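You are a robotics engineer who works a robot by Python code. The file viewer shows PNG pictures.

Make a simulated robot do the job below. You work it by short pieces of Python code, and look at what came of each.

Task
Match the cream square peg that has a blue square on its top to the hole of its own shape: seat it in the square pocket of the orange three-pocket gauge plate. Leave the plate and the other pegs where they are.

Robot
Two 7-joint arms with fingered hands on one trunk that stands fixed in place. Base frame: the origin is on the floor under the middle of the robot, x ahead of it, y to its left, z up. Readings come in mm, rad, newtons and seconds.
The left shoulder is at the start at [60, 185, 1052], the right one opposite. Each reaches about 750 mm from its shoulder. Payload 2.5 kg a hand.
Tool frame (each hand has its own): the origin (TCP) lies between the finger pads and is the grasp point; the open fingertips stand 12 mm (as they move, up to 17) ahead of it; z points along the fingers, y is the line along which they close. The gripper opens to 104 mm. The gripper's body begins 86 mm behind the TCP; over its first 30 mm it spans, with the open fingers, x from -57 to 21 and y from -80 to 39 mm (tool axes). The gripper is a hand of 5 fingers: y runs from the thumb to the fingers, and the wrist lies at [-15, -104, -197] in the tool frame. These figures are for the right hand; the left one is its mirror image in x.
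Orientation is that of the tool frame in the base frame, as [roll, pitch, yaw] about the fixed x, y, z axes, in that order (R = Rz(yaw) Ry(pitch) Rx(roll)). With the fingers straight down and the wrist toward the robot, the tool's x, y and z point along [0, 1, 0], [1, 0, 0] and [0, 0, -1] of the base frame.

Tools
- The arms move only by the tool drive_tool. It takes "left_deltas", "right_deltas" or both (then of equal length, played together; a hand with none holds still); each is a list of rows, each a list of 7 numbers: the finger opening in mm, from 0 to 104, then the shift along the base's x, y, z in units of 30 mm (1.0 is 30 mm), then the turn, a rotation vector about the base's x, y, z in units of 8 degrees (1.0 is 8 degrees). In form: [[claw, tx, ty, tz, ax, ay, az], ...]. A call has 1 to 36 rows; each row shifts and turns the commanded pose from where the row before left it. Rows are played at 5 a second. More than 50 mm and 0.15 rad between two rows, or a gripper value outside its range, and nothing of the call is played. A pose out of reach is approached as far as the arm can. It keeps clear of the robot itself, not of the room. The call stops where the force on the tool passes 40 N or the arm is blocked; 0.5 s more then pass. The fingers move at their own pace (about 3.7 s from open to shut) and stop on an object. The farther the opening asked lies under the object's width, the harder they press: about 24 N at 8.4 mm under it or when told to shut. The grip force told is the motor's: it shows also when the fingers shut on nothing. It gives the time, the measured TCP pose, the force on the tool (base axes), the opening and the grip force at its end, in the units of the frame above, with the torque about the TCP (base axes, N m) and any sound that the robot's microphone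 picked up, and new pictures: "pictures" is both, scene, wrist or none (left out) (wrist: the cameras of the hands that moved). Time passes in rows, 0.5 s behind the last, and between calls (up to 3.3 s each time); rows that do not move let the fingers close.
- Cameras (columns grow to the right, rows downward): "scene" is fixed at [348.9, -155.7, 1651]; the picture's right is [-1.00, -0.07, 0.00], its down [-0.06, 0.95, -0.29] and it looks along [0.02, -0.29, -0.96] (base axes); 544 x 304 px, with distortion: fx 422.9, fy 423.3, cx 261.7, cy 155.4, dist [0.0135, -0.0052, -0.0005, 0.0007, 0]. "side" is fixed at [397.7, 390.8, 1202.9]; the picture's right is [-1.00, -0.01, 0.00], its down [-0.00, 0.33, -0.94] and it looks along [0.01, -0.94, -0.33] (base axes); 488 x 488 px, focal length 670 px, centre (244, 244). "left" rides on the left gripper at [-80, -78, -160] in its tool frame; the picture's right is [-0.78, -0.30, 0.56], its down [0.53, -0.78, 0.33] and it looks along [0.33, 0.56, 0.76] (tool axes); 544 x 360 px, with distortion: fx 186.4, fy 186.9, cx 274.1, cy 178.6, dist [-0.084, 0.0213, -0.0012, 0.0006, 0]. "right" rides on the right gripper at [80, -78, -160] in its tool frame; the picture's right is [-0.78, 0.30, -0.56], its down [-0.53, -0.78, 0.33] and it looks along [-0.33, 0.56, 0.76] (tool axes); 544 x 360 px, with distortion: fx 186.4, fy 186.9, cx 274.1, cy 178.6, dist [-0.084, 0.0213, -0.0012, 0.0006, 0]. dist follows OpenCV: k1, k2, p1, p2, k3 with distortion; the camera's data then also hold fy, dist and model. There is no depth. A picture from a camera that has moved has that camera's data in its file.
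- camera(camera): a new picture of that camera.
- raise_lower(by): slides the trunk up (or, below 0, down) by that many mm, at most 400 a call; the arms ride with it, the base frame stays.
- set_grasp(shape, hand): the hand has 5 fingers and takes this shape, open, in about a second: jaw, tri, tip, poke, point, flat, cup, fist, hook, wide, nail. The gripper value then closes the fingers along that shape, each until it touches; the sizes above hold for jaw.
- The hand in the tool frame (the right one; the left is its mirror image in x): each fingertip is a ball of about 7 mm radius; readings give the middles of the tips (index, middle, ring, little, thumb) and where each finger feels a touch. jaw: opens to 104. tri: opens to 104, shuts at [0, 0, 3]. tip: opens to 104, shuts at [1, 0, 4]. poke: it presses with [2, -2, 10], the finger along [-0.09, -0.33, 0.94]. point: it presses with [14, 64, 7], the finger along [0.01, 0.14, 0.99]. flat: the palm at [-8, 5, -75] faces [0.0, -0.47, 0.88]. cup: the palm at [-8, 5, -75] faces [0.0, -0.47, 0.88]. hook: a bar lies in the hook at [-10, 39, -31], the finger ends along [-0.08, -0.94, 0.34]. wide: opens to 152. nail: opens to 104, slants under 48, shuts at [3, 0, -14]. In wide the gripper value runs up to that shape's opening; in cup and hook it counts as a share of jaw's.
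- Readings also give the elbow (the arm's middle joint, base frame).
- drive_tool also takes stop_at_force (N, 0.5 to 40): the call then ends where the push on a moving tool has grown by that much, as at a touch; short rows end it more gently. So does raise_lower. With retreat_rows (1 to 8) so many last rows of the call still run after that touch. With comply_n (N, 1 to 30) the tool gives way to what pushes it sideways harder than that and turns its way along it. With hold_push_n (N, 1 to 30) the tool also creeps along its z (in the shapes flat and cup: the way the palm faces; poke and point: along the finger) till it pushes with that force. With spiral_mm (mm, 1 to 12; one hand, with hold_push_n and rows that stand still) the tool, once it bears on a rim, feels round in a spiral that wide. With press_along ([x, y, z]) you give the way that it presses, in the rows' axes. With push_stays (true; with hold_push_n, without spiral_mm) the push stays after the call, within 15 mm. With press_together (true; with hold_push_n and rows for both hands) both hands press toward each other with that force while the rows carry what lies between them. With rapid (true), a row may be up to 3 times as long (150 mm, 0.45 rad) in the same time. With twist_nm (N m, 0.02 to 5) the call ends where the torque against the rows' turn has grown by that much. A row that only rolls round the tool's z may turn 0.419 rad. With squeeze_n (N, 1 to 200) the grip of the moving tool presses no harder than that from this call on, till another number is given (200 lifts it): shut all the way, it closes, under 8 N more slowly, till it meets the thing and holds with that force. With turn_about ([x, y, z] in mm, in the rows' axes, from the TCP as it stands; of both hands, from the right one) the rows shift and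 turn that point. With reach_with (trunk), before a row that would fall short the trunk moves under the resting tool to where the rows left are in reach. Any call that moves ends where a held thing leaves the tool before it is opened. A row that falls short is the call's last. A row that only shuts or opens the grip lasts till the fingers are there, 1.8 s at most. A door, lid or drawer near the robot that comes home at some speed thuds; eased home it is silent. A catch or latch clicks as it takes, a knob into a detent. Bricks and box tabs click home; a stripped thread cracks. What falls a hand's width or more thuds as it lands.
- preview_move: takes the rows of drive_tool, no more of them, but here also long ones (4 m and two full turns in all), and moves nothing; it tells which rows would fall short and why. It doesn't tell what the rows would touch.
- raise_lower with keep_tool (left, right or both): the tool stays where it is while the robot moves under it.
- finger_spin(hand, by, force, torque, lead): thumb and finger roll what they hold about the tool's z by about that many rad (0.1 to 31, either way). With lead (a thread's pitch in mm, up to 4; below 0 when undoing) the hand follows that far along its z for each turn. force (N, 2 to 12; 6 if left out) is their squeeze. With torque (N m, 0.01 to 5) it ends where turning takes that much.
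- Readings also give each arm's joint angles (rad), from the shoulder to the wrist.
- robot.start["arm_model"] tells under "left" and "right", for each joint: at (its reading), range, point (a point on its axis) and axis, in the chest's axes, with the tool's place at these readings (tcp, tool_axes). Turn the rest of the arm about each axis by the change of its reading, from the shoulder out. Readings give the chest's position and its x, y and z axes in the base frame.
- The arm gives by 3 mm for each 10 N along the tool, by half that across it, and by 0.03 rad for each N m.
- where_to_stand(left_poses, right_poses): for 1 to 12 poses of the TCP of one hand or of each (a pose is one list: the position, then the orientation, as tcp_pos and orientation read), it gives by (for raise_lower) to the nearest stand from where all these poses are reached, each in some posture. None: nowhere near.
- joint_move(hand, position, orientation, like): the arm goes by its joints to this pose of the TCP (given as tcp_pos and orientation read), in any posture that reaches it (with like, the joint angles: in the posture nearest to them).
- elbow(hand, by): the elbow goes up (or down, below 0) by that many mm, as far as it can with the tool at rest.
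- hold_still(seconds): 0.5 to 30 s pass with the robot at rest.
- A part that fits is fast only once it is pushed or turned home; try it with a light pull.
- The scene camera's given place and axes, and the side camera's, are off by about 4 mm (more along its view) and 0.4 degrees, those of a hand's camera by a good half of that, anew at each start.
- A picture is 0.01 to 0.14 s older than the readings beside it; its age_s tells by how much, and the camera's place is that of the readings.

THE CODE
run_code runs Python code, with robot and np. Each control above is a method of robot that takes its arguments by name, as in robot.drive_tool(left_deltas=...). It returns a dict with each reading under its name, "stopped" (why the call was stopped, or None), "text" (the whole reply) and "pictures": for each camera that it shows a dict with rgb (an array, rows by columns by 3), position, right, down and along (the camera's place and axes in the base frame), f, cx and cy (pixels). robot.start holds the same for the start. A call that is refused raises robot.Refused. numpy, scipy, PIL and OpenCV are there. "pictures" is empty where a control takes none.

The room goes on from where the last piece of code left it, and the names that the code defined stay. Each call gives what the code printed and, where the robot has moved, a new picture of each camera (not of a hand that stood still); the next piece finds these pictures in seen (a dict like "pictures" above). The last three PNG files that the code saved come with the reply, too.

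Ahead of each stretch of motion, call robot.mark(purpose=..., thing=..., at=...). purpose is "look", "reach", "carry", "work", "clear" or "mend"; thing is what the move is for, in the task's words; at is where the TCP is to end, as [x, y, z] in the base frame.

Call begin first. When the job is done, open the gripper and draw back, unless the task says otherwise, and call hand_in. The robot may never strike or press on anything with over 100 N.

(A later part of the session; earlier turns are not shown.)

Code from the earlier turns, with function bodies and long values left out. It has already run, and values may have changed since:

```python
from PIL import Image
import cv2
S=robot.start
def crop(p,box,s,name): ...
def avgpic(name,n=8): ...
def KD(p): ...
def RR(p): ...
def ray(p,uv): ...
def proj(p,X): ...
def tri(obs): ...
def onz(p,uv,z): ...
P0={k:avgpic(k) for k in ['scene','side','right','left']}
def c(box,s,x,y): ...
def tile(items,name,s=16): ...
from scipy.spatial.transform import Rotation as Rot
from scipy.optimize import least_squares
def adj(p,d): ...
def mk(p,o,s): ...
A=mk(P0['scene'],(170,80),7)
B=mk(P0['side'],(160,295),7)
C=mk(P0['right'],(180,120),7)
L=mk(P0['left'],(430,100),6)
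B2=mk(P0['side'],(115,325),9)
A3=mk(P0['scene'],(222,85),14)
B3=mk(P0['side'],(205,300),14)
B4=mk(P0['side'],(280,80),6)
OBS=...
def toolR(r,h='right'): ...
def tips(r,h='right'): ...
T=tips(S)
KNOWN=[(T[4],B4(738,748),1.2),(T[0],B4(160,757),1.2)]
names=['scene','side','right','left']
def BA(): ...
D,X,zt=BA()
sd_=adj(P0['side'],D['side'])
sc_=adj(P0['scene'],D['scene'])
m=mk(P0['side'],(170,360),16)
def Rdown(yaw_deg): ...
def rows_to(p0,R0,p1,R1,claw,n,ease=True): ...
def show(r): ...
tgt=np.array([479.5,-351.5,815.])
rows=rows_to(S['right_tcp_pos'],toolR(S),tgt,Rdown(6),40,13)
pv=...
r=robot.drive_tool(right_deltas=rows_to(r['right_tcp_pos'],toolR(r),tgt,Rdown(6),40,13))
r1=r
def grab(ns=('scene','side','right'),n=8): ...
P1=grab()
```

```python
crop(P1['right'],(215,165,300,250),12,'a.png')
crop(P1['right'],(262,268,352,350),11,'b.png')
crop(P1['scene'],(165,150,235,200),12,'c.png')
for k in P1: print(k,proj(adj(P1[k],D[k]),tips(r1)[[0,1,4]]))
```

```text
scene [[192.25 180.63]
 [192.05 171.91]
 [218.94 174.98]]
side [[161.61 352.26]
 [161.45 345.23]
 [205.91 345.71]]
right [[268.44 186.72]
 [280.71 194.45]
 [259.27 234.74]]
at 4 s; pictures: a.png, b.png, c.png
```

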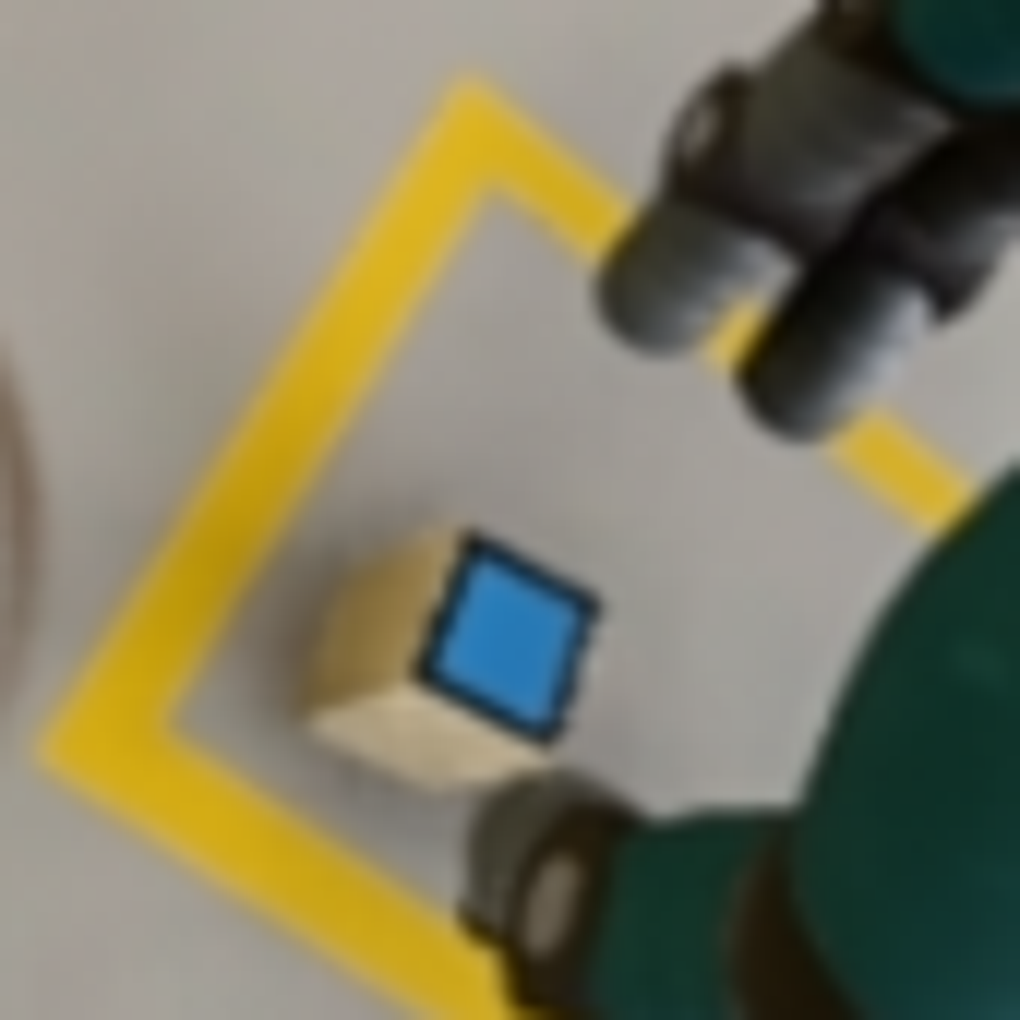

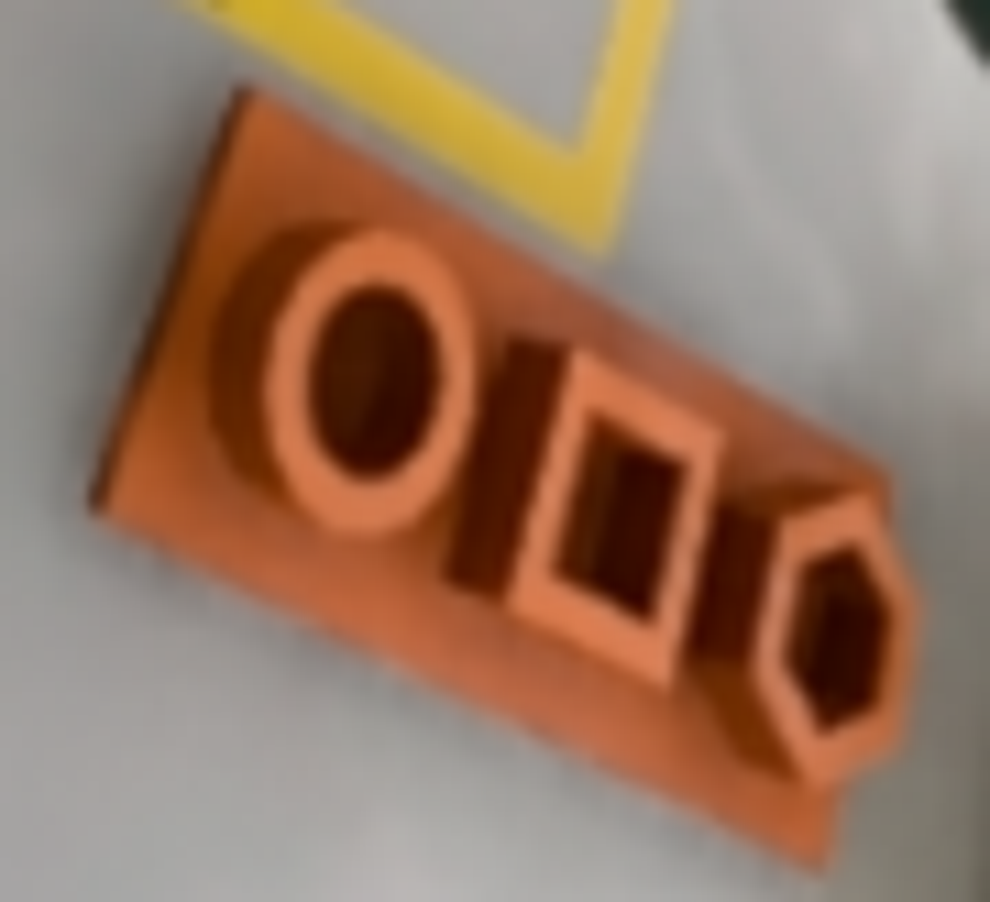

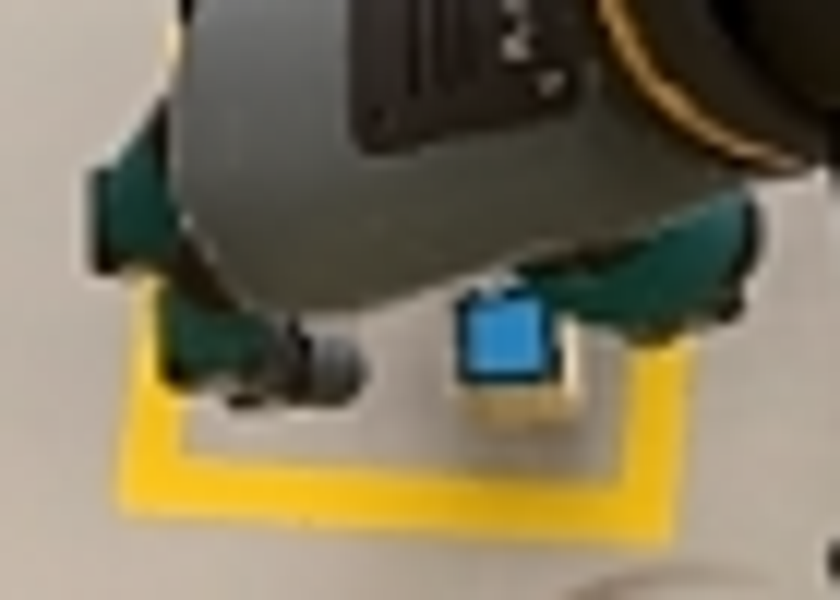

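```python
E=mk(P1['right'],(215,165),12);F=mk(P1['right'],(262,268),11);G=mk(P1['scene'],(165,150),12);H=mk(P1['side'],(130,290),7)
OBS['peg'].append(E(508,637));OBS['y1'].append(E(28,757));OBS['y3'].append(E(468,62));OBS['i1'].append(E(168,727));OBS['i3'].append(E(490,182))
OBS['sq'].append(F(621,516));OBS['rd'].append(F(375,381));OBS['hx'].append(F(838,639));OBS['y2'].append(F(607,264));OBS['i2'].append(F(574,157))
T1=tips(r1)
KNOWN+=[(T1[0],E(660,292),.6),(T1[1],E(801,378),.6),(T1[0],G(330,372),.5),(T1[0],H(219,441),.5),(T1[4],H(535,397),.6)]
D,X,zt=BA()
w=adj(P1['right'],D['right'])
def sqinfo(Q):
    Q=np.array(Q);e=np.roll(Q,-1,0)-Q
    print('centre',Q.mean(0),'sides',np.linalg.norm(e,axis=1),'yaw',(np.degrees(np.arctan2(e[:,1],e[:,0]))+45)%90-45)
sqinfo([onz(w,E(*q)[1],X['peg'][2]) for q in [(468,527),(604,603),(549,750),(410,675)]])
sqinfo([onz(w,F(*q)[1],X['sq'][2]) for q in [(593,408),(688,460),(651,624),(551,569)]])
sqinfo([onz(w,F(*q)[1],X['sq'][2]) for q in [(577,347),(724,432),(667,690),(508,604)]])
sqinfo([onz(w,F(*q)[1],zt+3) for q in [(252,88),(892,470),(826,875),(104,515)]])
print([onz(w,E(*q)[1],zt) for q in [(303,718),(432,795)]])
for x,(p,uv),s in KNOWN: print(p['name'],proj(adj(p,D[p['name']]),x)[0]-uv)
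```

```text
cost 30.36925060436923 89 table 751.1563447638703 0.7390230657472283
scene [-0.34  3.26  5.08] [ 0.53  0.05 -0.21]
side [-0.17 -1.41  3.54] [ 0.02  0.01 -0.05]
right [ 0.02 -1.07 -5.79] [ 0.11 -0.12  0.04]
left [0.64 0.74 1.16] [ 0.01 -0.04 -0.07]
peg [ 479.24 -352.99  778.35] [0.48 0.7  0.84]
sq [ 420.42 -501.59  767.33] [0.59 1.14 1.02]
rd [ 420.38 -457.84  767.13] [0.55 1.   0.98]
hx [ 420.19 -545.58  767.11] [0.64 1.27 1.05]
y1 [ 450.09 -323.4   751.17] [0.46 0.64 0.75]
y2 [ 450.85 -505.35  751.19] [0.6  1.01 0.76]
y3 [ 549.99 -323.4   751.18] [0.56 0.67 0.76]
y4 [ 550.02 -505.55  751.18] [0.75 1.17 0.76]
i1 [ 460.73 -333.8   751.18] [0.46 0.65 0.75]
i3 [ 539.81 -333.84  751.03] [0.55 0.67 0.76]
i2 [ 460.75 -494.21  751.17] [0.59 0.98 0.76]
hp [ 400.22 -352.18  765.11] [0.52 0.87 0.9 ]
sp [ 370.16 -302.78  759.27] [0.48 0.74 0.89]
centre [ 479.47 -353.14  778.35] sides [17.42 16.91 17.04 16.69] yaw [7.65 5.75 6.94 7.04]
centre [ 420.77 -501.51  767.33] sides [18.37 18.82 18.62 18.33] yaw [ 0.75  0.07 -0.77 -0.72]
centre [ 420.62 -501.53  767.33] sides [28.9  29.7  29.2  29.13] yaw [ 0.21 -0.14 -0.91 -0.72]
centre [ 420.51 -502.53  754.16] sides [130.33  49.9  130.77  48.59] yaw [ 0.27  1.21 -0.3   0.73]
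[array([ 469.94, -346.71,  751.16]), array([ 471.09, -364.09,  751.16])]
side [ 0.58 -0.76]
side [0.97 0.09]
right [-0.16 -0.55]
right [ 0.35 -0.01]
scene [ 0.06 -0.12]
side [0.4  0.33]
side [-0.3  0. ]
at 4 s; pictures: none, as the robot has not moved
```

```python
g=np.array([479.4,-352.9,777.6])
robot.mark(purpose='reach',thing='cream square peg with the blue square on top',at=g.tolist())
r=robot.drive_tool(right_deltas=rows_to(r['right_tcp_pos'],toolR(r),g,Rdown(6.8),28,5)); show(r)
r2=r;P2=grab()
print(tips(r))
def around(p,Xp,h=30,hh=None):
    u,v=np.round(proj(adj(p,D[p['name']]),Xp)[0]).astype(int); hh=hh or h; b=(u-h,v-hh,u+h,v+hh); print(p['name'],'box',[int(i) for i in b]); return (p,b)
tile([around(P2['right'],X['peg'],35),around(P2['side'],X['peg'],30,35)],'a.png',10)
tile([around(P2['scene'],X['peg'],25)],'b.png',12)
```

```text
clock: 6.6
right_tcp_pos: [478.9, -352.9, 778.5]
right_orientation: [3.141, -0.004, 1.687]
right_force: [-0.8, -0.4, 0.1]
right_moment: [0.02, 0.01, 0.01]
right_grip_width: 29.4
right_grip_force: 0.2
right_shape: tri
right_fingertips: [[8.7, 20.2, 4.0], [-8.8, 21.6, 3.8], [-25.0, -7.3, -54.8], [-35.7, -8.2, -61.8], [0.1, -21.8, 3.2]]
right_joint angles: [0.52, 1.237, -0.552, 1.703, 1.152, -0.963, 0.225]
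right_elbow: [123.8, -437.0, 974.6]
right joints allow a turn about the tool's z of: [2.793, -1.571]
trunk travel left (down, up): [-607.0, 243.0]
chest position: [4.7, -4.1, 1051.5]
chest axes: [[1.0, 0.0, -0.0037], [0.0, 1.0, 0.0023], [0.0037, -0.0023, 1.0]]
[[ 497.96 -341.9   774.55]
 [ 501.38 -359.12  774.68]
 [ 474.54 -378.8   833.2 ]
 [ 474.89 -389.56  840.15]
 [ 457.24 -355.32  775.29]]
right box [235, 177, 305, 247]
side box [153, 334, 213, 404]
scene box [182, 153, 232, 203]
at 7 s; pictures: scene, right, side, a.png, b.png
```

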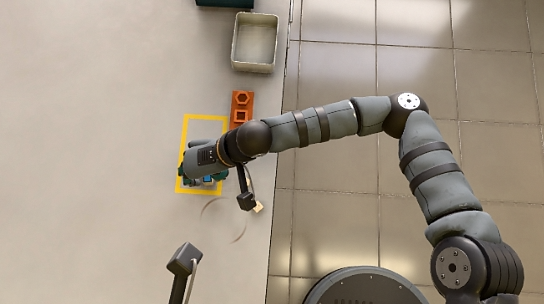

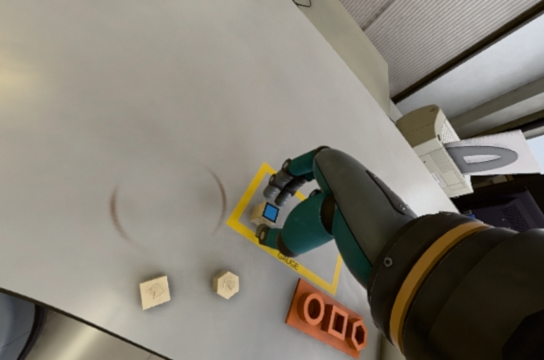

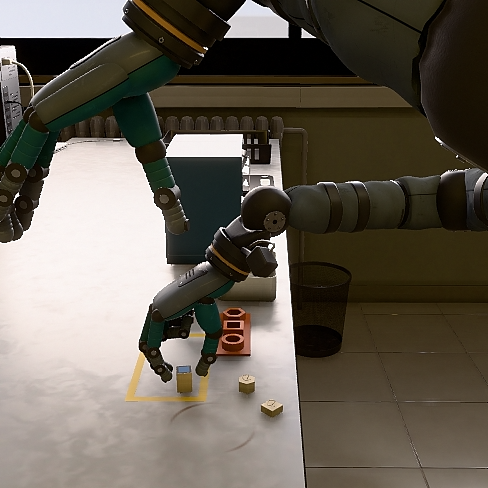

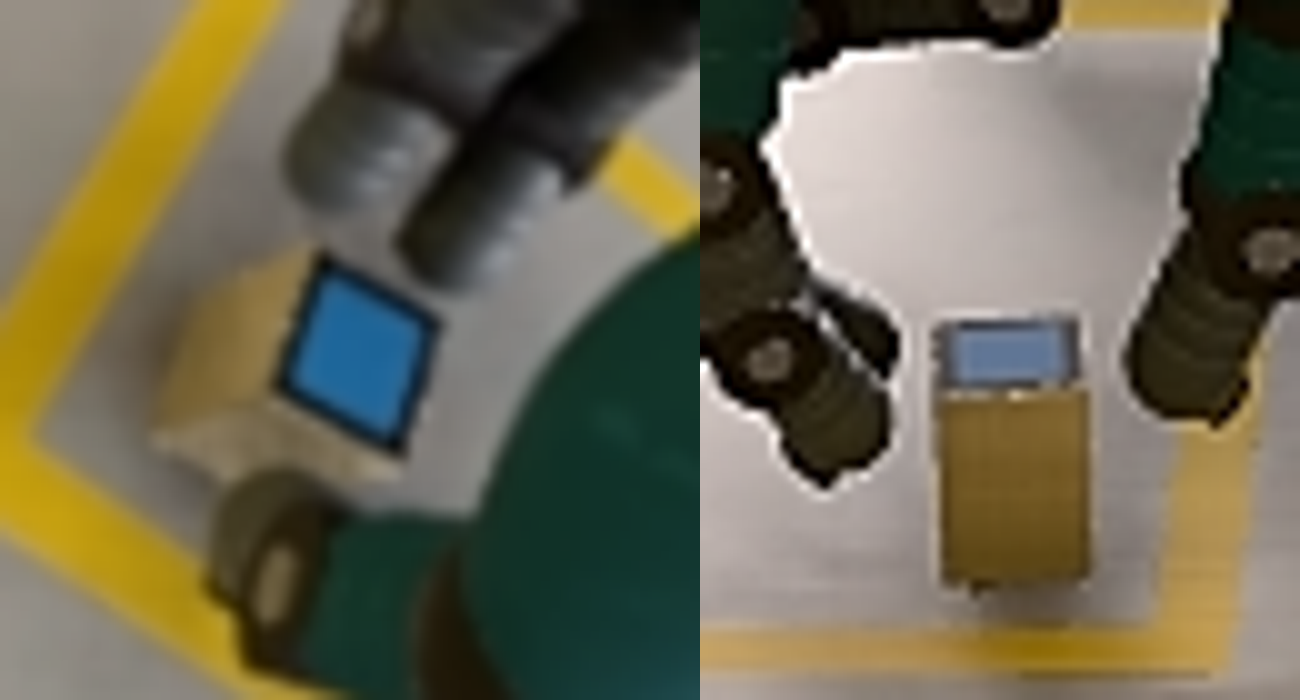

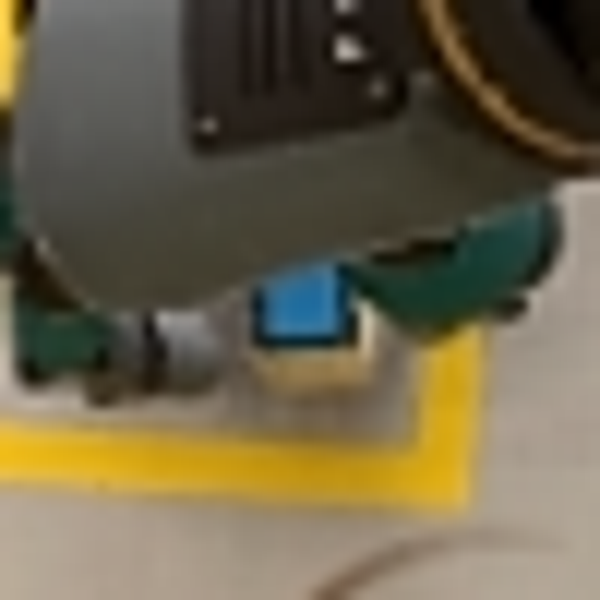

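```python
print(onz(adj(P2['right'],D['right']),c((235,177),10,359,355),X['peg'][2]))
r=robot.drive_tool(right_deltas=[[0,0,0,-1.5/30,0,0,0]]+[[0,0,0,0,0,0,0]]*2,squeeze_n=12); show(r)
r3=r;P3=grab()
print(tips(r))
tile([around(P3['right'],X['peg'],35),around(P3['side'],X['peg'],30,35)],'a.png',10)
```

```text
[ 479.7  -352.9   778.35]
clock: 7.7
right_tcp_pos: [480.6, -352.4, 778.0]
right_orientation: [3.141, -0.004, 1.687]
right_force: [0.1, 0.6, 0.7]
right_mean force: [0.19, -0.46, 0.69]
right_moment: [0.01, -0.01, -0.02]
right_grip_width: 16.8
right_grip_force: 12.0
right_shape: tri
right_fingertips: [[10.0, 13.3, 3.7], [-9.8, 12.8, 4.2], [-24.6, -6.5, -56.9], [-35.6, -8.1, -63.2], [1.5, -17.4, 3.2]]
right_touch: [[9.5, 8.2, 3.2], [-8.5, 6.8, 3.6], -, -, [0.4, -10.8, 4.1]]
right_joint angles: [0.52, 1.234, -0.553, 1.703, 1.147, -0.963, 0.227]
right_elbow: [122.5, -437.3, 975.1]
right joints allow a turn about the tool's z of: [2.793, -1.571]
trunk travel left (down, up): [-607.0, 243.0]
chest position: [4.7, -4.1, 1051.5]
chest axes: [[1.0, 0.0, -0.0037], [0.0, 1.0, 0.0023], [0.0037, -0.0023, 1.0]]
[[ 492.65 -340.91  774.35]
 [ 494.45 -360.63  773.77]
 [ 476.99 -377.82  834.8 ]
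 [ 476.67 -388.95  841.05]
 [ 463.14 -352.91  774.8 ]]
right box [236, 178, 306, 248]
side box [153, 334, 213, 404]
at 8 s; pictures: scene, right, side, a.png
```

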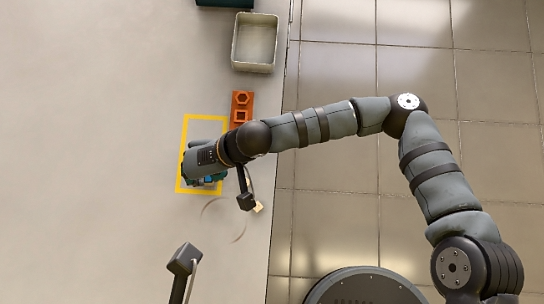

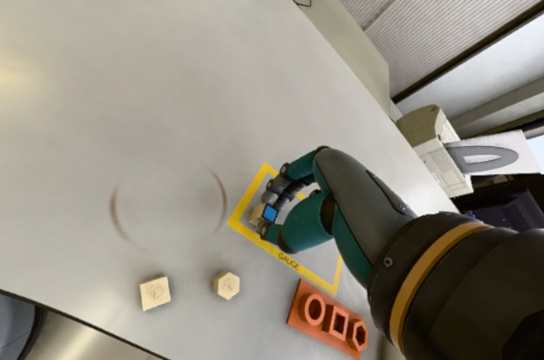

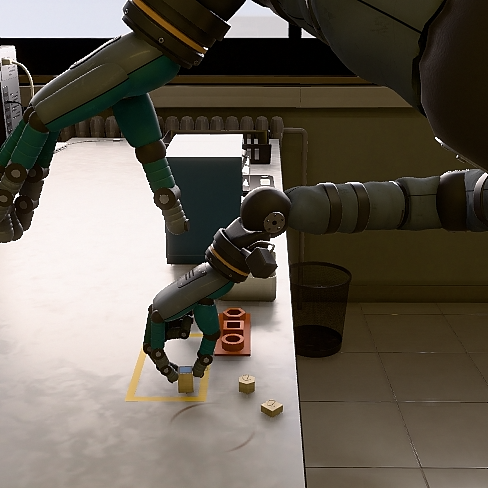

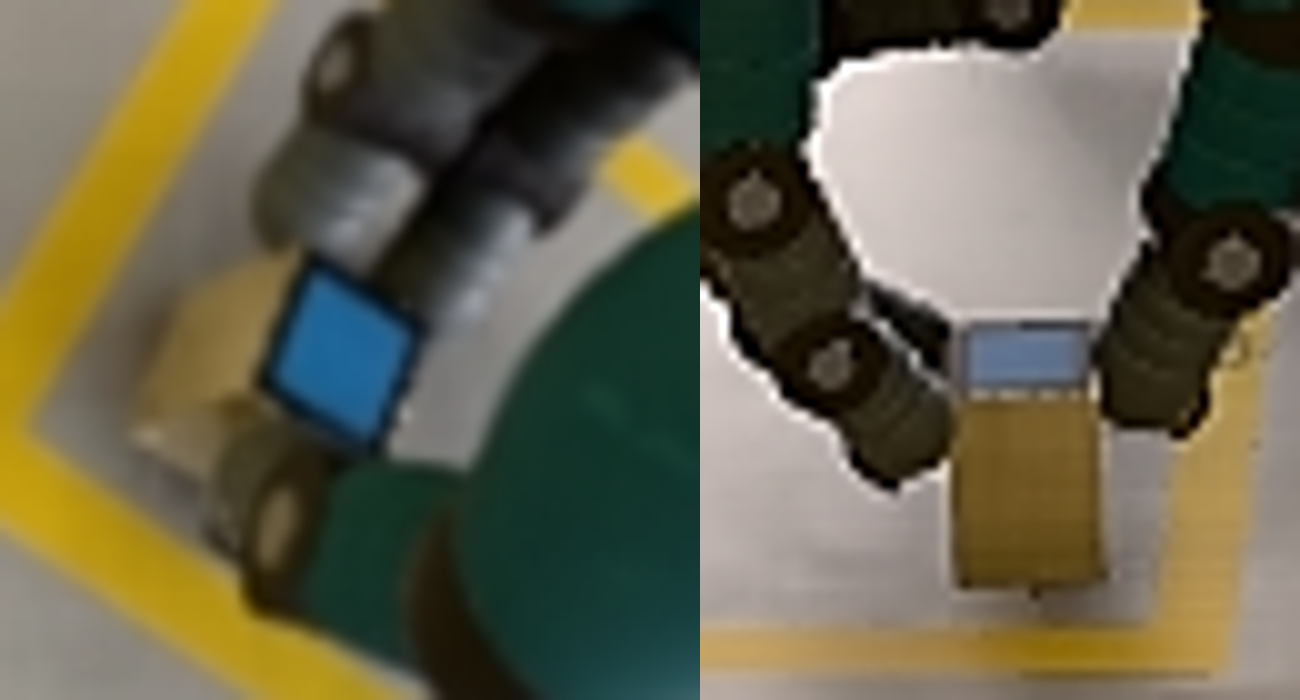

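```python
from scipy.ndimage import map_coordinates
def bluequad(p,c0,Q0):
    # subpixel edges of the dark border ridge round the blue square
    im=p['rgbf'].sum(2); Q0=np.array(Q0,float)
    for it in range(3):
        lines=[]
        for i in range(4):
            a,b=Q0[i],Q0[(i+1)%4]; t=(b-a)/np.linalg.norm(b-a); n=np.array([-t[1],t[0]]); pts=[]
            for s in np.linspace(.2,.8,15):
                m=a+(b-a)*s; k=np.linspace(-1.5,1.5,61); xy=m+k[:,None]*n
                v=map_coordinates(im,[xy[:,1],xy[:,0]],order=3); pts.append(xy[np.argmin(v)])
            pts=np.array(pts); mu=pts.mean(0); d=np.linalg.svd(pts-mu)[2][1]; lines.append(np.r_[d,-d@mu])
        Q0=np.array([(lambda h:h[:2]/h[2])(np.cross(lines[i-1],lines[i])) for i in range(4)])
    return Q0
def blueedge(p,Q0):
    im=p['rgbf'][:,:,2]-p['rgbf'][:,:,0]*.5; Q0=np.array(Q0,float); ce=Q0.mean(0); lines=[]
    for i in range(4):
        a,b=Q0[i],Q0[(i+1)%4]; t=(b-a)/np.linalg.norm(b-a); n=np.array([-t[1],t[0]]); n*=np.sign(n@(ce-a)); pts=[]
        for s in np.linspace(.22,.78,15):
            m=a+(b-a)*s; k=np.linspace(-.3,2.2,101); xy=m+k[:,None]*n
            v=np.gradient(map_coordinates(im,[xy[:,1],xy[:,0]],order=3)); v=np.clip(v,0,None)**2; pts.append((xy*v[:,None]).sum(0)/v.sum())
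        pts=np.array(pts); mu=pts.mean(0); d=np.linalg.svd(pts-mu)[2][1]; lines.append(np.r_[d,-d@mu])
    return np.array([(lambda h:h[:2]/h[2])(np.cross(lines[i-1],lines[i])) for i in range(4)])
Q2=bluequad(P2['right'],None,[c((235,177),10,*q) for q in [(322,262),(436,322),(398,448),(282,384)]])
Q3=bluequad(P3['right'],None,[c((236,178),10,*q) for q in [(310,260),(420,322),(375,447),(263,380)]])
for P,Q in((P2,Q2),(P3,Q3)):
    w=adj(P['right'],D['right'])
    sqinfo([onz(w,q,X['peg'][2]) for q in Q]); sqinfo([onz(w,q,X['peg'][2]) for q in blueedge(P['right'],Q)])
tile([around(P3['right'],X['sq'],30),around(P2['right'],X['sq'],30)],'a.png',12)
```

```text
centre [ 479.78 -352.95  778.35] sides [15.19 15.54 15.33 15.12] yaw [9.45 8.22 7.89 7.69]
centre [ 479.69 -352.9   778.35] sides [13.3  13.44 13.41 13.17] yaw [9.35 8.61 8.22 8.13]
centre [ 477.61 -351.71  778.35] sides [15.75 21.83 16.33 13.33] yaw [  8.49   2.53 -22.42   6.23]
centre [ 477.64 -351.72  778.35] sides [13.51 17.87 14.29 11.64] yaw [  6.96   4.2  -18.82   5.88]
right box [310, 294, 370, 354]
right box [309, 293, 369, 353]
at 8 s; pictures: a.png
```

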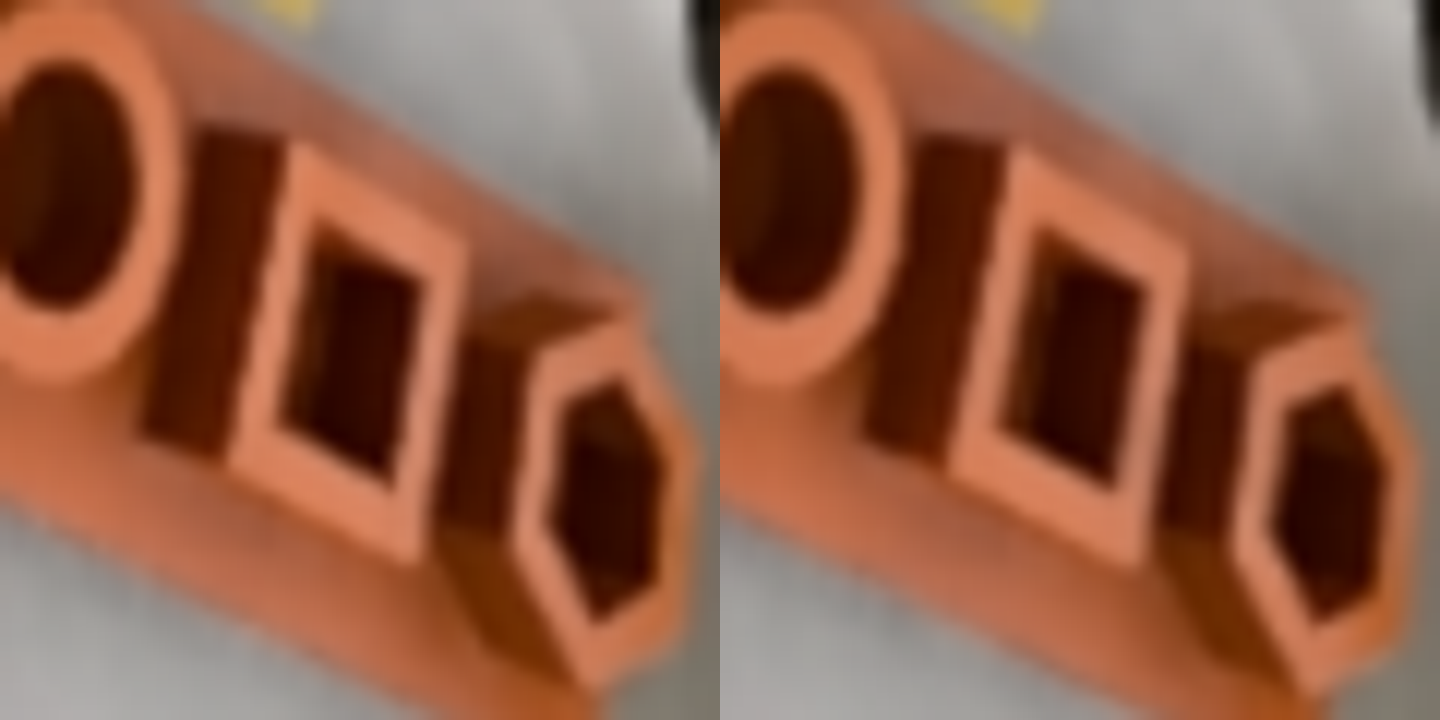

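```python
Q3=blueedge(P3['right'],[c((236,178),10,*q) for q in [(310,260),(420,322),(375,447),(263,380)]])
w=adj(P3['right'],D['right']); W=np.array([onz(w,q,X['peg'][2]) for q in Q3]); sqinfo(W)
e=np.roll(W,-1,0)-W; yaw=np.mean((np.degrees(np.arctan2(e[:,1],e[:,0]))+45)%90-45); print(yaw)
assert 2<yaw<8
p0=np.array(r['right_tcp_pos']); off=W.mean(0)-p0
Rz=Rot.from_euler('z',-yaw,degrees=True).as_matrix()
p1=np.r_[(np.array([420.6,-501.6,0])-Rz@off)[:2],799.]; print(off,p1)
n=13;t=np.linspace(0,1,n+1); sm=lambda x:(1-np.cos(np.pi*np.clip(x,0,1)))/2
s=sm((t-.13)/.8); z=p0[2]+(812-p0[2])*sm(t/.38)+(p1[2]-812)*sm((t-.68)/.32)
path=np.c_[p0[0]+(p1[0]-p0[0])*s,p0[1]+(p1[1]-p0[1])*s,z]
rows=[[0.]+(d/30).tolist()+[0,0,float(-yaw*k/8)] for d,k in zip(np.diff(path,axis=0),np.diff(s))]
robot.mark(purpose='carry',thing='cream square peg with the blue square on top, to the square pocket',at=p1.tolist())
r=robot.drive_tool(right_deltas=rows); show(r)
r4=r;P4=grab()
up=np.array([0,0,12.])
tile([around(P4['right'],X['sq']+up,35),around(P4['side'],X['sq']+up,24,35)],'a.png',12)
tile([around(P4['scene'],X['sq'],22)],'b.png',14)
```

```text
centre [ 478.28 -351.67  778.35] sides [13.43 13.35 13.03 13.23] yaw [7.01 4.39 6.52 6.1 ]
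6.004916991801508
[-2.32  0.73  0.35] [ 422.83 -502.57  799.  ]
clock: 10.6
right_tcp_pos: [422.0, -504.6, 798.1]
right_orientation: [3.141, -0.004, 1.584]
right_force: [-0.7, 0.7, -0.5]
right_moment: [0.0, 0.01, 0.01]
right_grip_width: 14.9
right_grip_force: 12.1
right_shape: tri
right_fingertips: [[10.0, 13.3, 3.7], [-8.7, 11.6, 4.1], [-25.1, -4.7, -65.3], [-37.2, -5.7, -71.1], [1.4, -16.2, 3.8]]
right_touch: [[9.8, 8.3, 3.7], [-8.2, 8.1, 3.6], -, -, [0.8, -10.9, 3.1]]
right_joint angles: [0.298, 1.627, -0.569, 1.431, 1.848, -0.677, -0.295]
right_elbow: [76.7, -454.4, 1062.8]
right joints allow a turn about the tool's z of: [2.618, -0.873]
trunk travel left (down, up): [-607.0, 243.0]
chest position: [3.7, -3.9, 1052.9]
chest axes: [[1.0, 0.0, -0.0034], [0.0, 1.0, 0.0029], [0.0034, -0.0029, 1.0]]
right box [225, 182, 295, 252]
side box [209, 282, 257, 352]
scene box [218, 93, 262, 137]
at 11 s; pictures: scene, right, side, a.png, b.png
```

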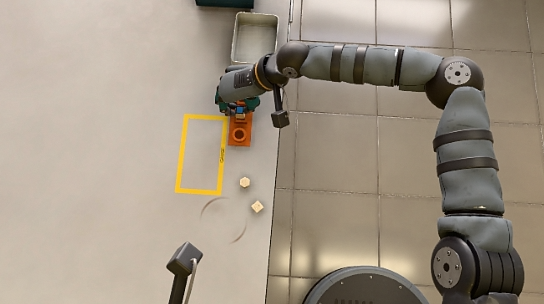

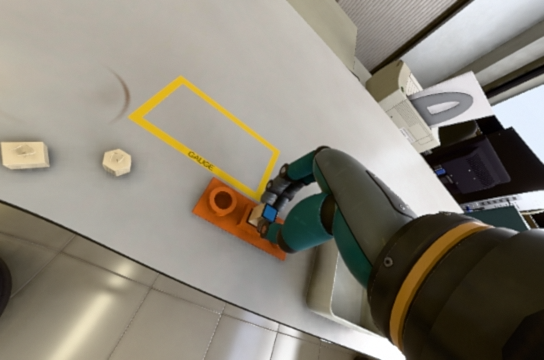

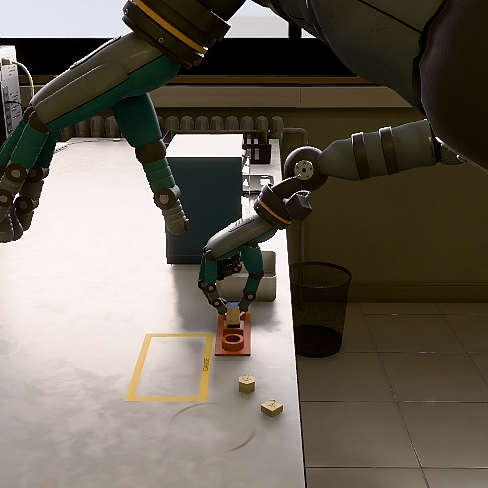

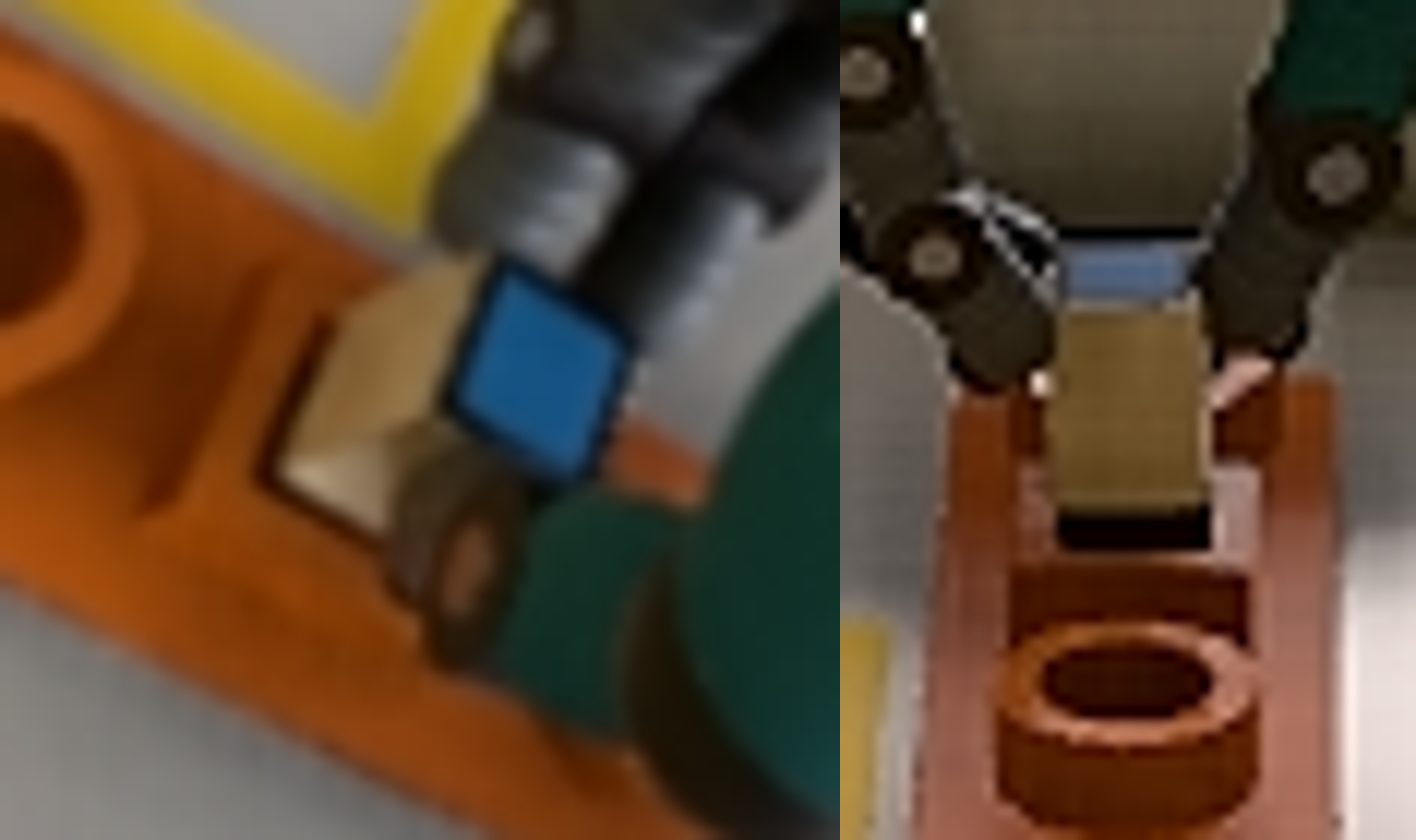

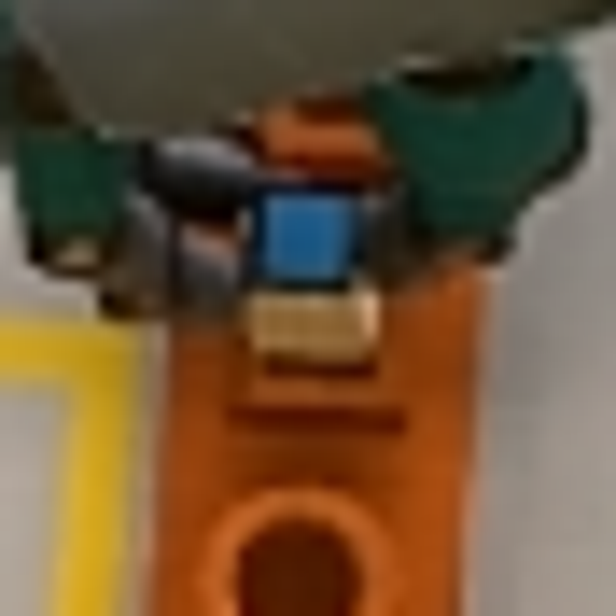

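```python
def edgepts(p,a,b,s0=.15,s1=.85,rng=1.2,n=12,chan=None,sign=0,inside=None):
    im=(p['rgbf']/255)**1.5
    im=im.sum(2) if chan is None else im@np.array(chan,float)
    ua,ub=proj(p,[a,b]);t=(ub-ua)/np.linalg.norm(ub-ua);nn=np.array([-t[1],t[0]])
    if inside is not None: nn*=np.sign(nn@(proj(p,inside)[0]-ua))
    out=[]
    for s in np.linspace(s0,s1,n):
        m=proj(p,a+(b-a)*s)[0];k=np.linspace(-rng,rng,81);xy=m+k[:,None]*nn
        v=np.gradient(map_coordinates(im,[xy[:,1],xy[:,0]],order=3)); v=np.abs(v) if sign==0 else np.clip(v*sign,0,None)
        v=np.clip(v-.5*v.max(),0,None)
        if v.sum()>0: out.append((xy*v[:,None]).sum(0)/v.sum())
    return np.array(out)
def dist(p,a,b,pts):
    ua,ub=proj(p,[a,b]);t=(ub-ua)/np.linalg.norm(ub-ua);return (pts-ua)@np.array([-t[1],t[0]])
SQ=np.array([[1,1],[1,-1],[-1,-1],[-1,1]])/2
def square(v,w,z): return v[:3]+np.c_[SQ*w,np.full(4,z)]@Rot.from_rotvec(np.radians(v[3:6])).as_matrix().T
def overlay(p,box,s,segs,pts=()):
    im=np.array(Image.fromarray(p['rgb']).crop(box).resize(((box[2]-box[0])*s,(box[3]-box[1])*s),Image.BICUBIC))
    f=lambda u:tuple(int(i) for i in np.round((u+.5-np.array(box[:2]))*s))
    for a,b,col in segs:
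        ua,ub=proj(p,[a,b]);cv2.line(im,f(ua),f(ub),col,1,cv2.LINE_AA)
    for u in pts:cv2.circle(im,f(u),2,(255,0,255),-1)
    return im
BL=[-.5,0,1]
def pegedges(v,W_,H_,cam,B_=13.3):
    b=square(v,W_,0);t=square(v,W_,H_);u=square(v,B_,H_);cu=u.mean(0);cb=(b.mean(0)+t.mean(0))/2
    E=[(u[i],u[(i+1)%4],dict(chan=BL,sign=1,inside=cu,s0=.2,s1=.8)) for i in range(4)]
    if cam=='right': E+=[(b[3],b[0],dict(inside=cb)),(b[3],b[2],dict(inside=cb,s0=.1,s1=.6)),(b[0],t[0],dict(inside=cb,s0=.05,s1=.35))]
    if cam=='side': E+=[(b[3],b[0],dict(inside=cb)),(b[0],t[0],dict(inside=cb,s0=.3,s1=.5)),(b[3],t[3],dict(inside=cb,s0=.3,s1=.5))]
    if cam=='scene': E+=[(b[3],b[0],dict(inside=cb))]
    return E
# peg size from the picture on the table
w2=adj(P2['right'],D['right']); v=np.array([479.7,-352.9,zt,0,0,8.5]);dims=np.array([18.3,27.2])
for it in range(3):
    Es=pegedges(v,*dims,'right'); Es[6][2].update(s1=.8)
    for e_ in Es[4:]: e_[2].update(chan=[1,0,-1],sign=1)
    pts=[edgepts(w2,a,b,**k) for a,b,k in Es]
    def f(x): return np.concatenate([dist(w2,a,b,q) for (a,b,k),q in zip(pegedges(np.r_[x[:2],zt,0,0,x[2]],x[3],x[4],'right',x[5]),pts)])
    o=least_squares(f,np.r_[v[:2],v[5],dims,13.3]);v[:2]=o.x[:2];v[5]=o.x[2];dims=o.x[3:5]
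print('peg on table',o.x,np.std(o.fun))
# pocket in each camera
pk={}
for nm,p,inn,out in [('scene',P0['scene'],[0,1,2,3],[3]),('side',P0['side'],[0,1,2,3],[]),('r1',P1['right'],[0,1,2,3],[0,1,2,3]),('r2',P2['right'],[0,1,2,3],[0,1,2,3]),('right',P4['right'],[2,3],[3])]:
    q=adj(p,D[p['name']]);x=np.array([420.6,-501.6,0,18.8,29.2])
    def ed(x):
        vv=np.r_[x[:2],767.3,0,0,x[2]];I=square(vv,x[3],0);O=square(vv,x[4],0)
        return [(I[i],I[(i+1)%4],dict(sign=-1,inside=vv[:3],**(dict(s0=.3,s1=.9) if nm=='right' and i==2 else {}))) for i in inn]+[(O[i],O[(i+1)%4],dict(sign=1,inside=vv[:3])) for i in out]
    for it in range(4):
        pts=[edgepts(q,a,b,**k) for a,b,k in ed(x)]
        o=least_squares(lambda x:np.r_[np.concatenate([dist(q,a,b,u) for (a,b,k),u in zip(ed(x),pts)]),(x[3:]-[18.8,29.2])*(5 if nm=='right' else .05)],x);x=o.x
    pk[nm]=x;print(nm,x,np.std(o.fun))
```

```text
peg on table [ 480.01 -353.19    8.21   18.52   26.63   13.08] 0.07100079745248833
scene [ 420.23 -501.35    1.79   18.88   28.46] 0.1660532954267344
side [ 420.38 -501.41    0.88   19.02   29.2 ] 0.03817854016523989
r1 [ 420.47 -501.63    0.03   19.04   29.23] 0.10330789202581644
r2 [ 421.32 -500.65   -0.15   18.92   29.23] 0.09358292458744837
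right [ 420.8  -500.58    0.34   18.81   29.19] 0.09158062562179332
at 11 s; pictures: none, as the robot has not moved
```

```python
PW,PH=18.5,26.9
PK=np.array([*pk['right'][:2],767.3])
def pocketshift(p):
    q=adj(p,D['right']);x=PK[:2].copy()
    def ed(x):
        vv=np.r_[x[:2],767.3,0,0,.1];I=square(vv,19.,0);O=square(vv,29.2,0)
        return [(I[3],I[0],dict(sign=-1,inside=vv[:3],rng=1.)),(I[2],I[3],dict(sign=-1,inside=vv[:3],s0=.35,s1=.9,rng=1.)),(O[3],O[0],dict(sign=1,inside=vv[:3]))]
    for it in range(4):
        pts=[edgepts(q,a,b,**k) for a,b,k in ed(x)]
        x=least_squares(lambda x:np.concatenate([dist(q,a,b,u) for (a,b,k),u in zip(ed(x),pts)]),x).x
    return x
def fitpeg(P,v0,wxy,name='a.png'):
    cams={}
    for k in P:
        q=adj(P[k],D[k]); xy=wxy if k=='right' else pk[k][:2]; q['position']=q['position']+np.r_[PK[:2]-xy,0]; cams[k]=q
    v=np.array(v0,float);wt=dict(right=1/.1,side=1/.3,scene=1/.3)
    for it in range(4):
        pts={k:[edgepts(cams[k],a,b,**kw) for a,b,kw in pegedges(v,PW,PH,k,13.1)] for k in cams}
        f=lambda x:np.r_[np.concatenate([dist(cams[k],a,b,u)*wt[k]/2 for k in cams for (a,b,kw),u in zip(pegedges(x,PW,PH,k,13.1),pts[k]) if len(u)]),(x[3:5]-v0[3:5])/3]
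        o=least_squares(f,v);v=o.x
    print('peg bottom rel. to rim centre',v[:3]-PK,'rot',v[3:],'sd',np.sqrt(np.diag(np.linalg.inv(o.jac.T@o.jac))),'rms',np.std(o.fun))
    ims=[]
    for k,h,s in(('right',24,14),('side',20,16),('scene',14,16)):
        u,vv=np.round(proj(cams[k],v[:3]+[0,0,10])[0]).astype(int);I=square(np.r_[PK,0,0,0],19,0);hw=h if k=='right' else 12
        im=overlay(cams[k],(u-hw,vv-h,u+hw,vv+h),s,[(a,b,(0,255,0)) for a,b,_ in pegedges(v,PW,PH,k,13.1)]+[(I[i],I[i-1],(0,255,255)) for i in range(4)],np.concatenate([u for u in pts[k] if len(u)]))
        ims.append(np.pad(im,((0,672-im.shape[0]),(0,0),(0,0))))
    Image.fromarray(np.hstack(ims)).save(name);return v
wxy=pocketshift(P4['right']);print(wxy)
v4=fitpeg(P4,np.array([420.8,-502,771,0,0,0.]),wxy)
```

```text
[ 420.9  -500.63]
peg bottom rel. to rim centre [ 0.05 -0.79  5.37] rot [-0.63  1.63 -0.72] sd [0.1  0.09 0.16 0.19 0.19 0.49] rms 0.42972562149443455
at 11 s; pictures: a.png
```

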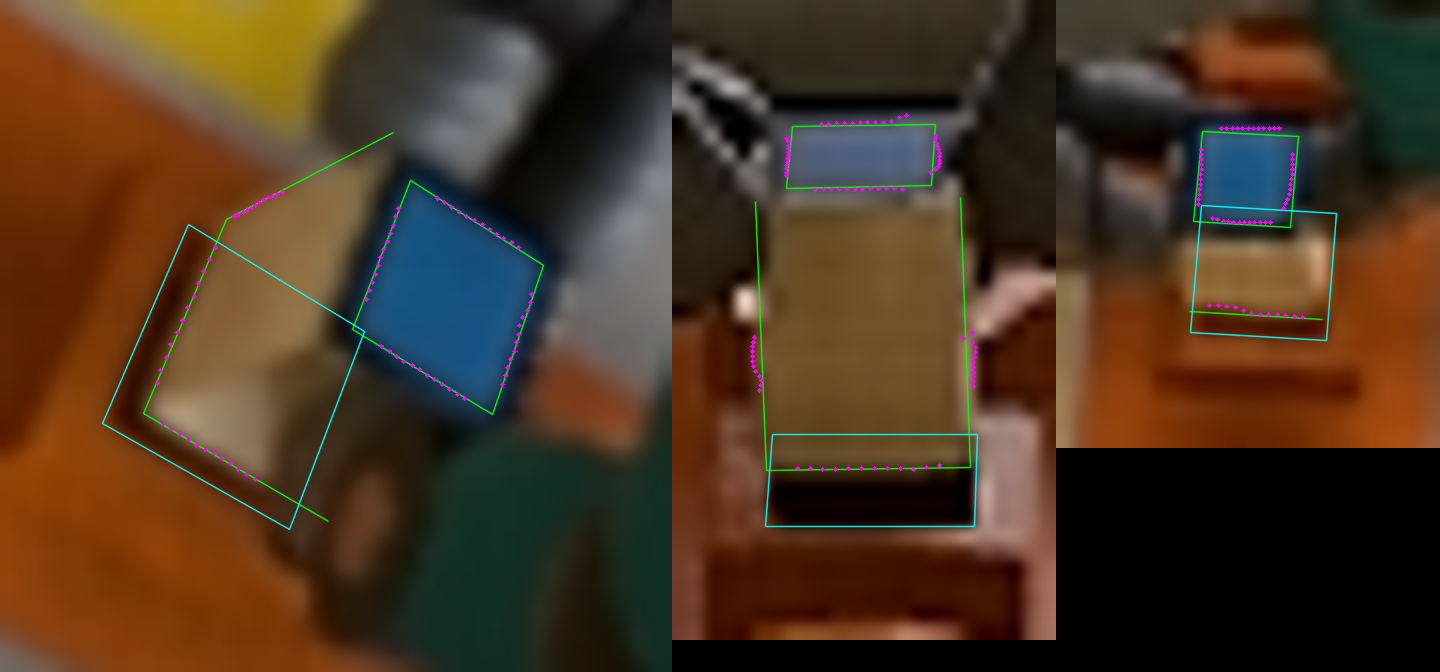

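```python
def step(d,rot=(0,0,0),n=2,claw=0.): return [[float(claw)]+(np.array(d,float)/30/n).tolist()+(np.array(rot,float)/8/n).tolist() for _ in range(n)]
d=np.array([-.6,.55,-3.5])
robot.mark(purpose='carry',thing='cream square peg with the blue square on top, to the square pocket',at=(np.array(r['right_tcp_pos'])+d).tolist())
r=robot.drive_tool(right_deltas=step(d,(.6,-1.3,.9),3),stop_at_force=4); show(r)
P5=grab(); wxy=pocketshift(P5['right']);print(wxy)
v5=fitpeg(P5,np.r_[PK+[0,0,1.8],0,0,0.],wxy)
```

```text
clock: 11.8
right_tcp_pos: [422.1, -502.4, 794.9]
right_orientation: [3.115, -0.014, 1.598]
right_force: [-1.2, 0.1, -0.3]
right_moment: [-0.01, 0.04, -0.02]
right_grip_width: 14.9
right_grip_force: 12.4
right_shape: tri
right_fingertips: [[10.0, 13.3, 3.7], [-8.7, 11.6, 4.1], [-25.1, -4.7, -65.3], [-37.2, -5.7, -71.1], [1.4, -16.2, 3.8]]
right_touch: [[9.0, 8.4, 3.5], [-7.5, 9.2, 4.2], -, -, [1.0, -10.5, 2.4]]
right_joint angles: [0.29, 1.642, -0.604, 1.428, 1.936, -0.623, -0.367]
right_elbow: [74.2, -452.3, 1063.9]
right joints allow a turn about the tool's z of: [0.0, -0.873]
trunk travel left (down, up): [-607.0, 243.0]
chest position: [3.6, -3.9, 1052.9]
chest axes: [[1.0, 0.0, -0.0034], [0.0, 1.0, 0.0028], [0.0034, -0.0028, 1.0]]
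[ 420.5  -501.92]
peg bottom rel. to rim centre [ 1.18 -0.57  1.82] rot [-0.57 -0.31  1.13] sd [0.1  0.08 0.16 0.19 0.19 0.49] rms 0.5449867479116983
at 12 s; pictures: scene, right, side, a.png
```

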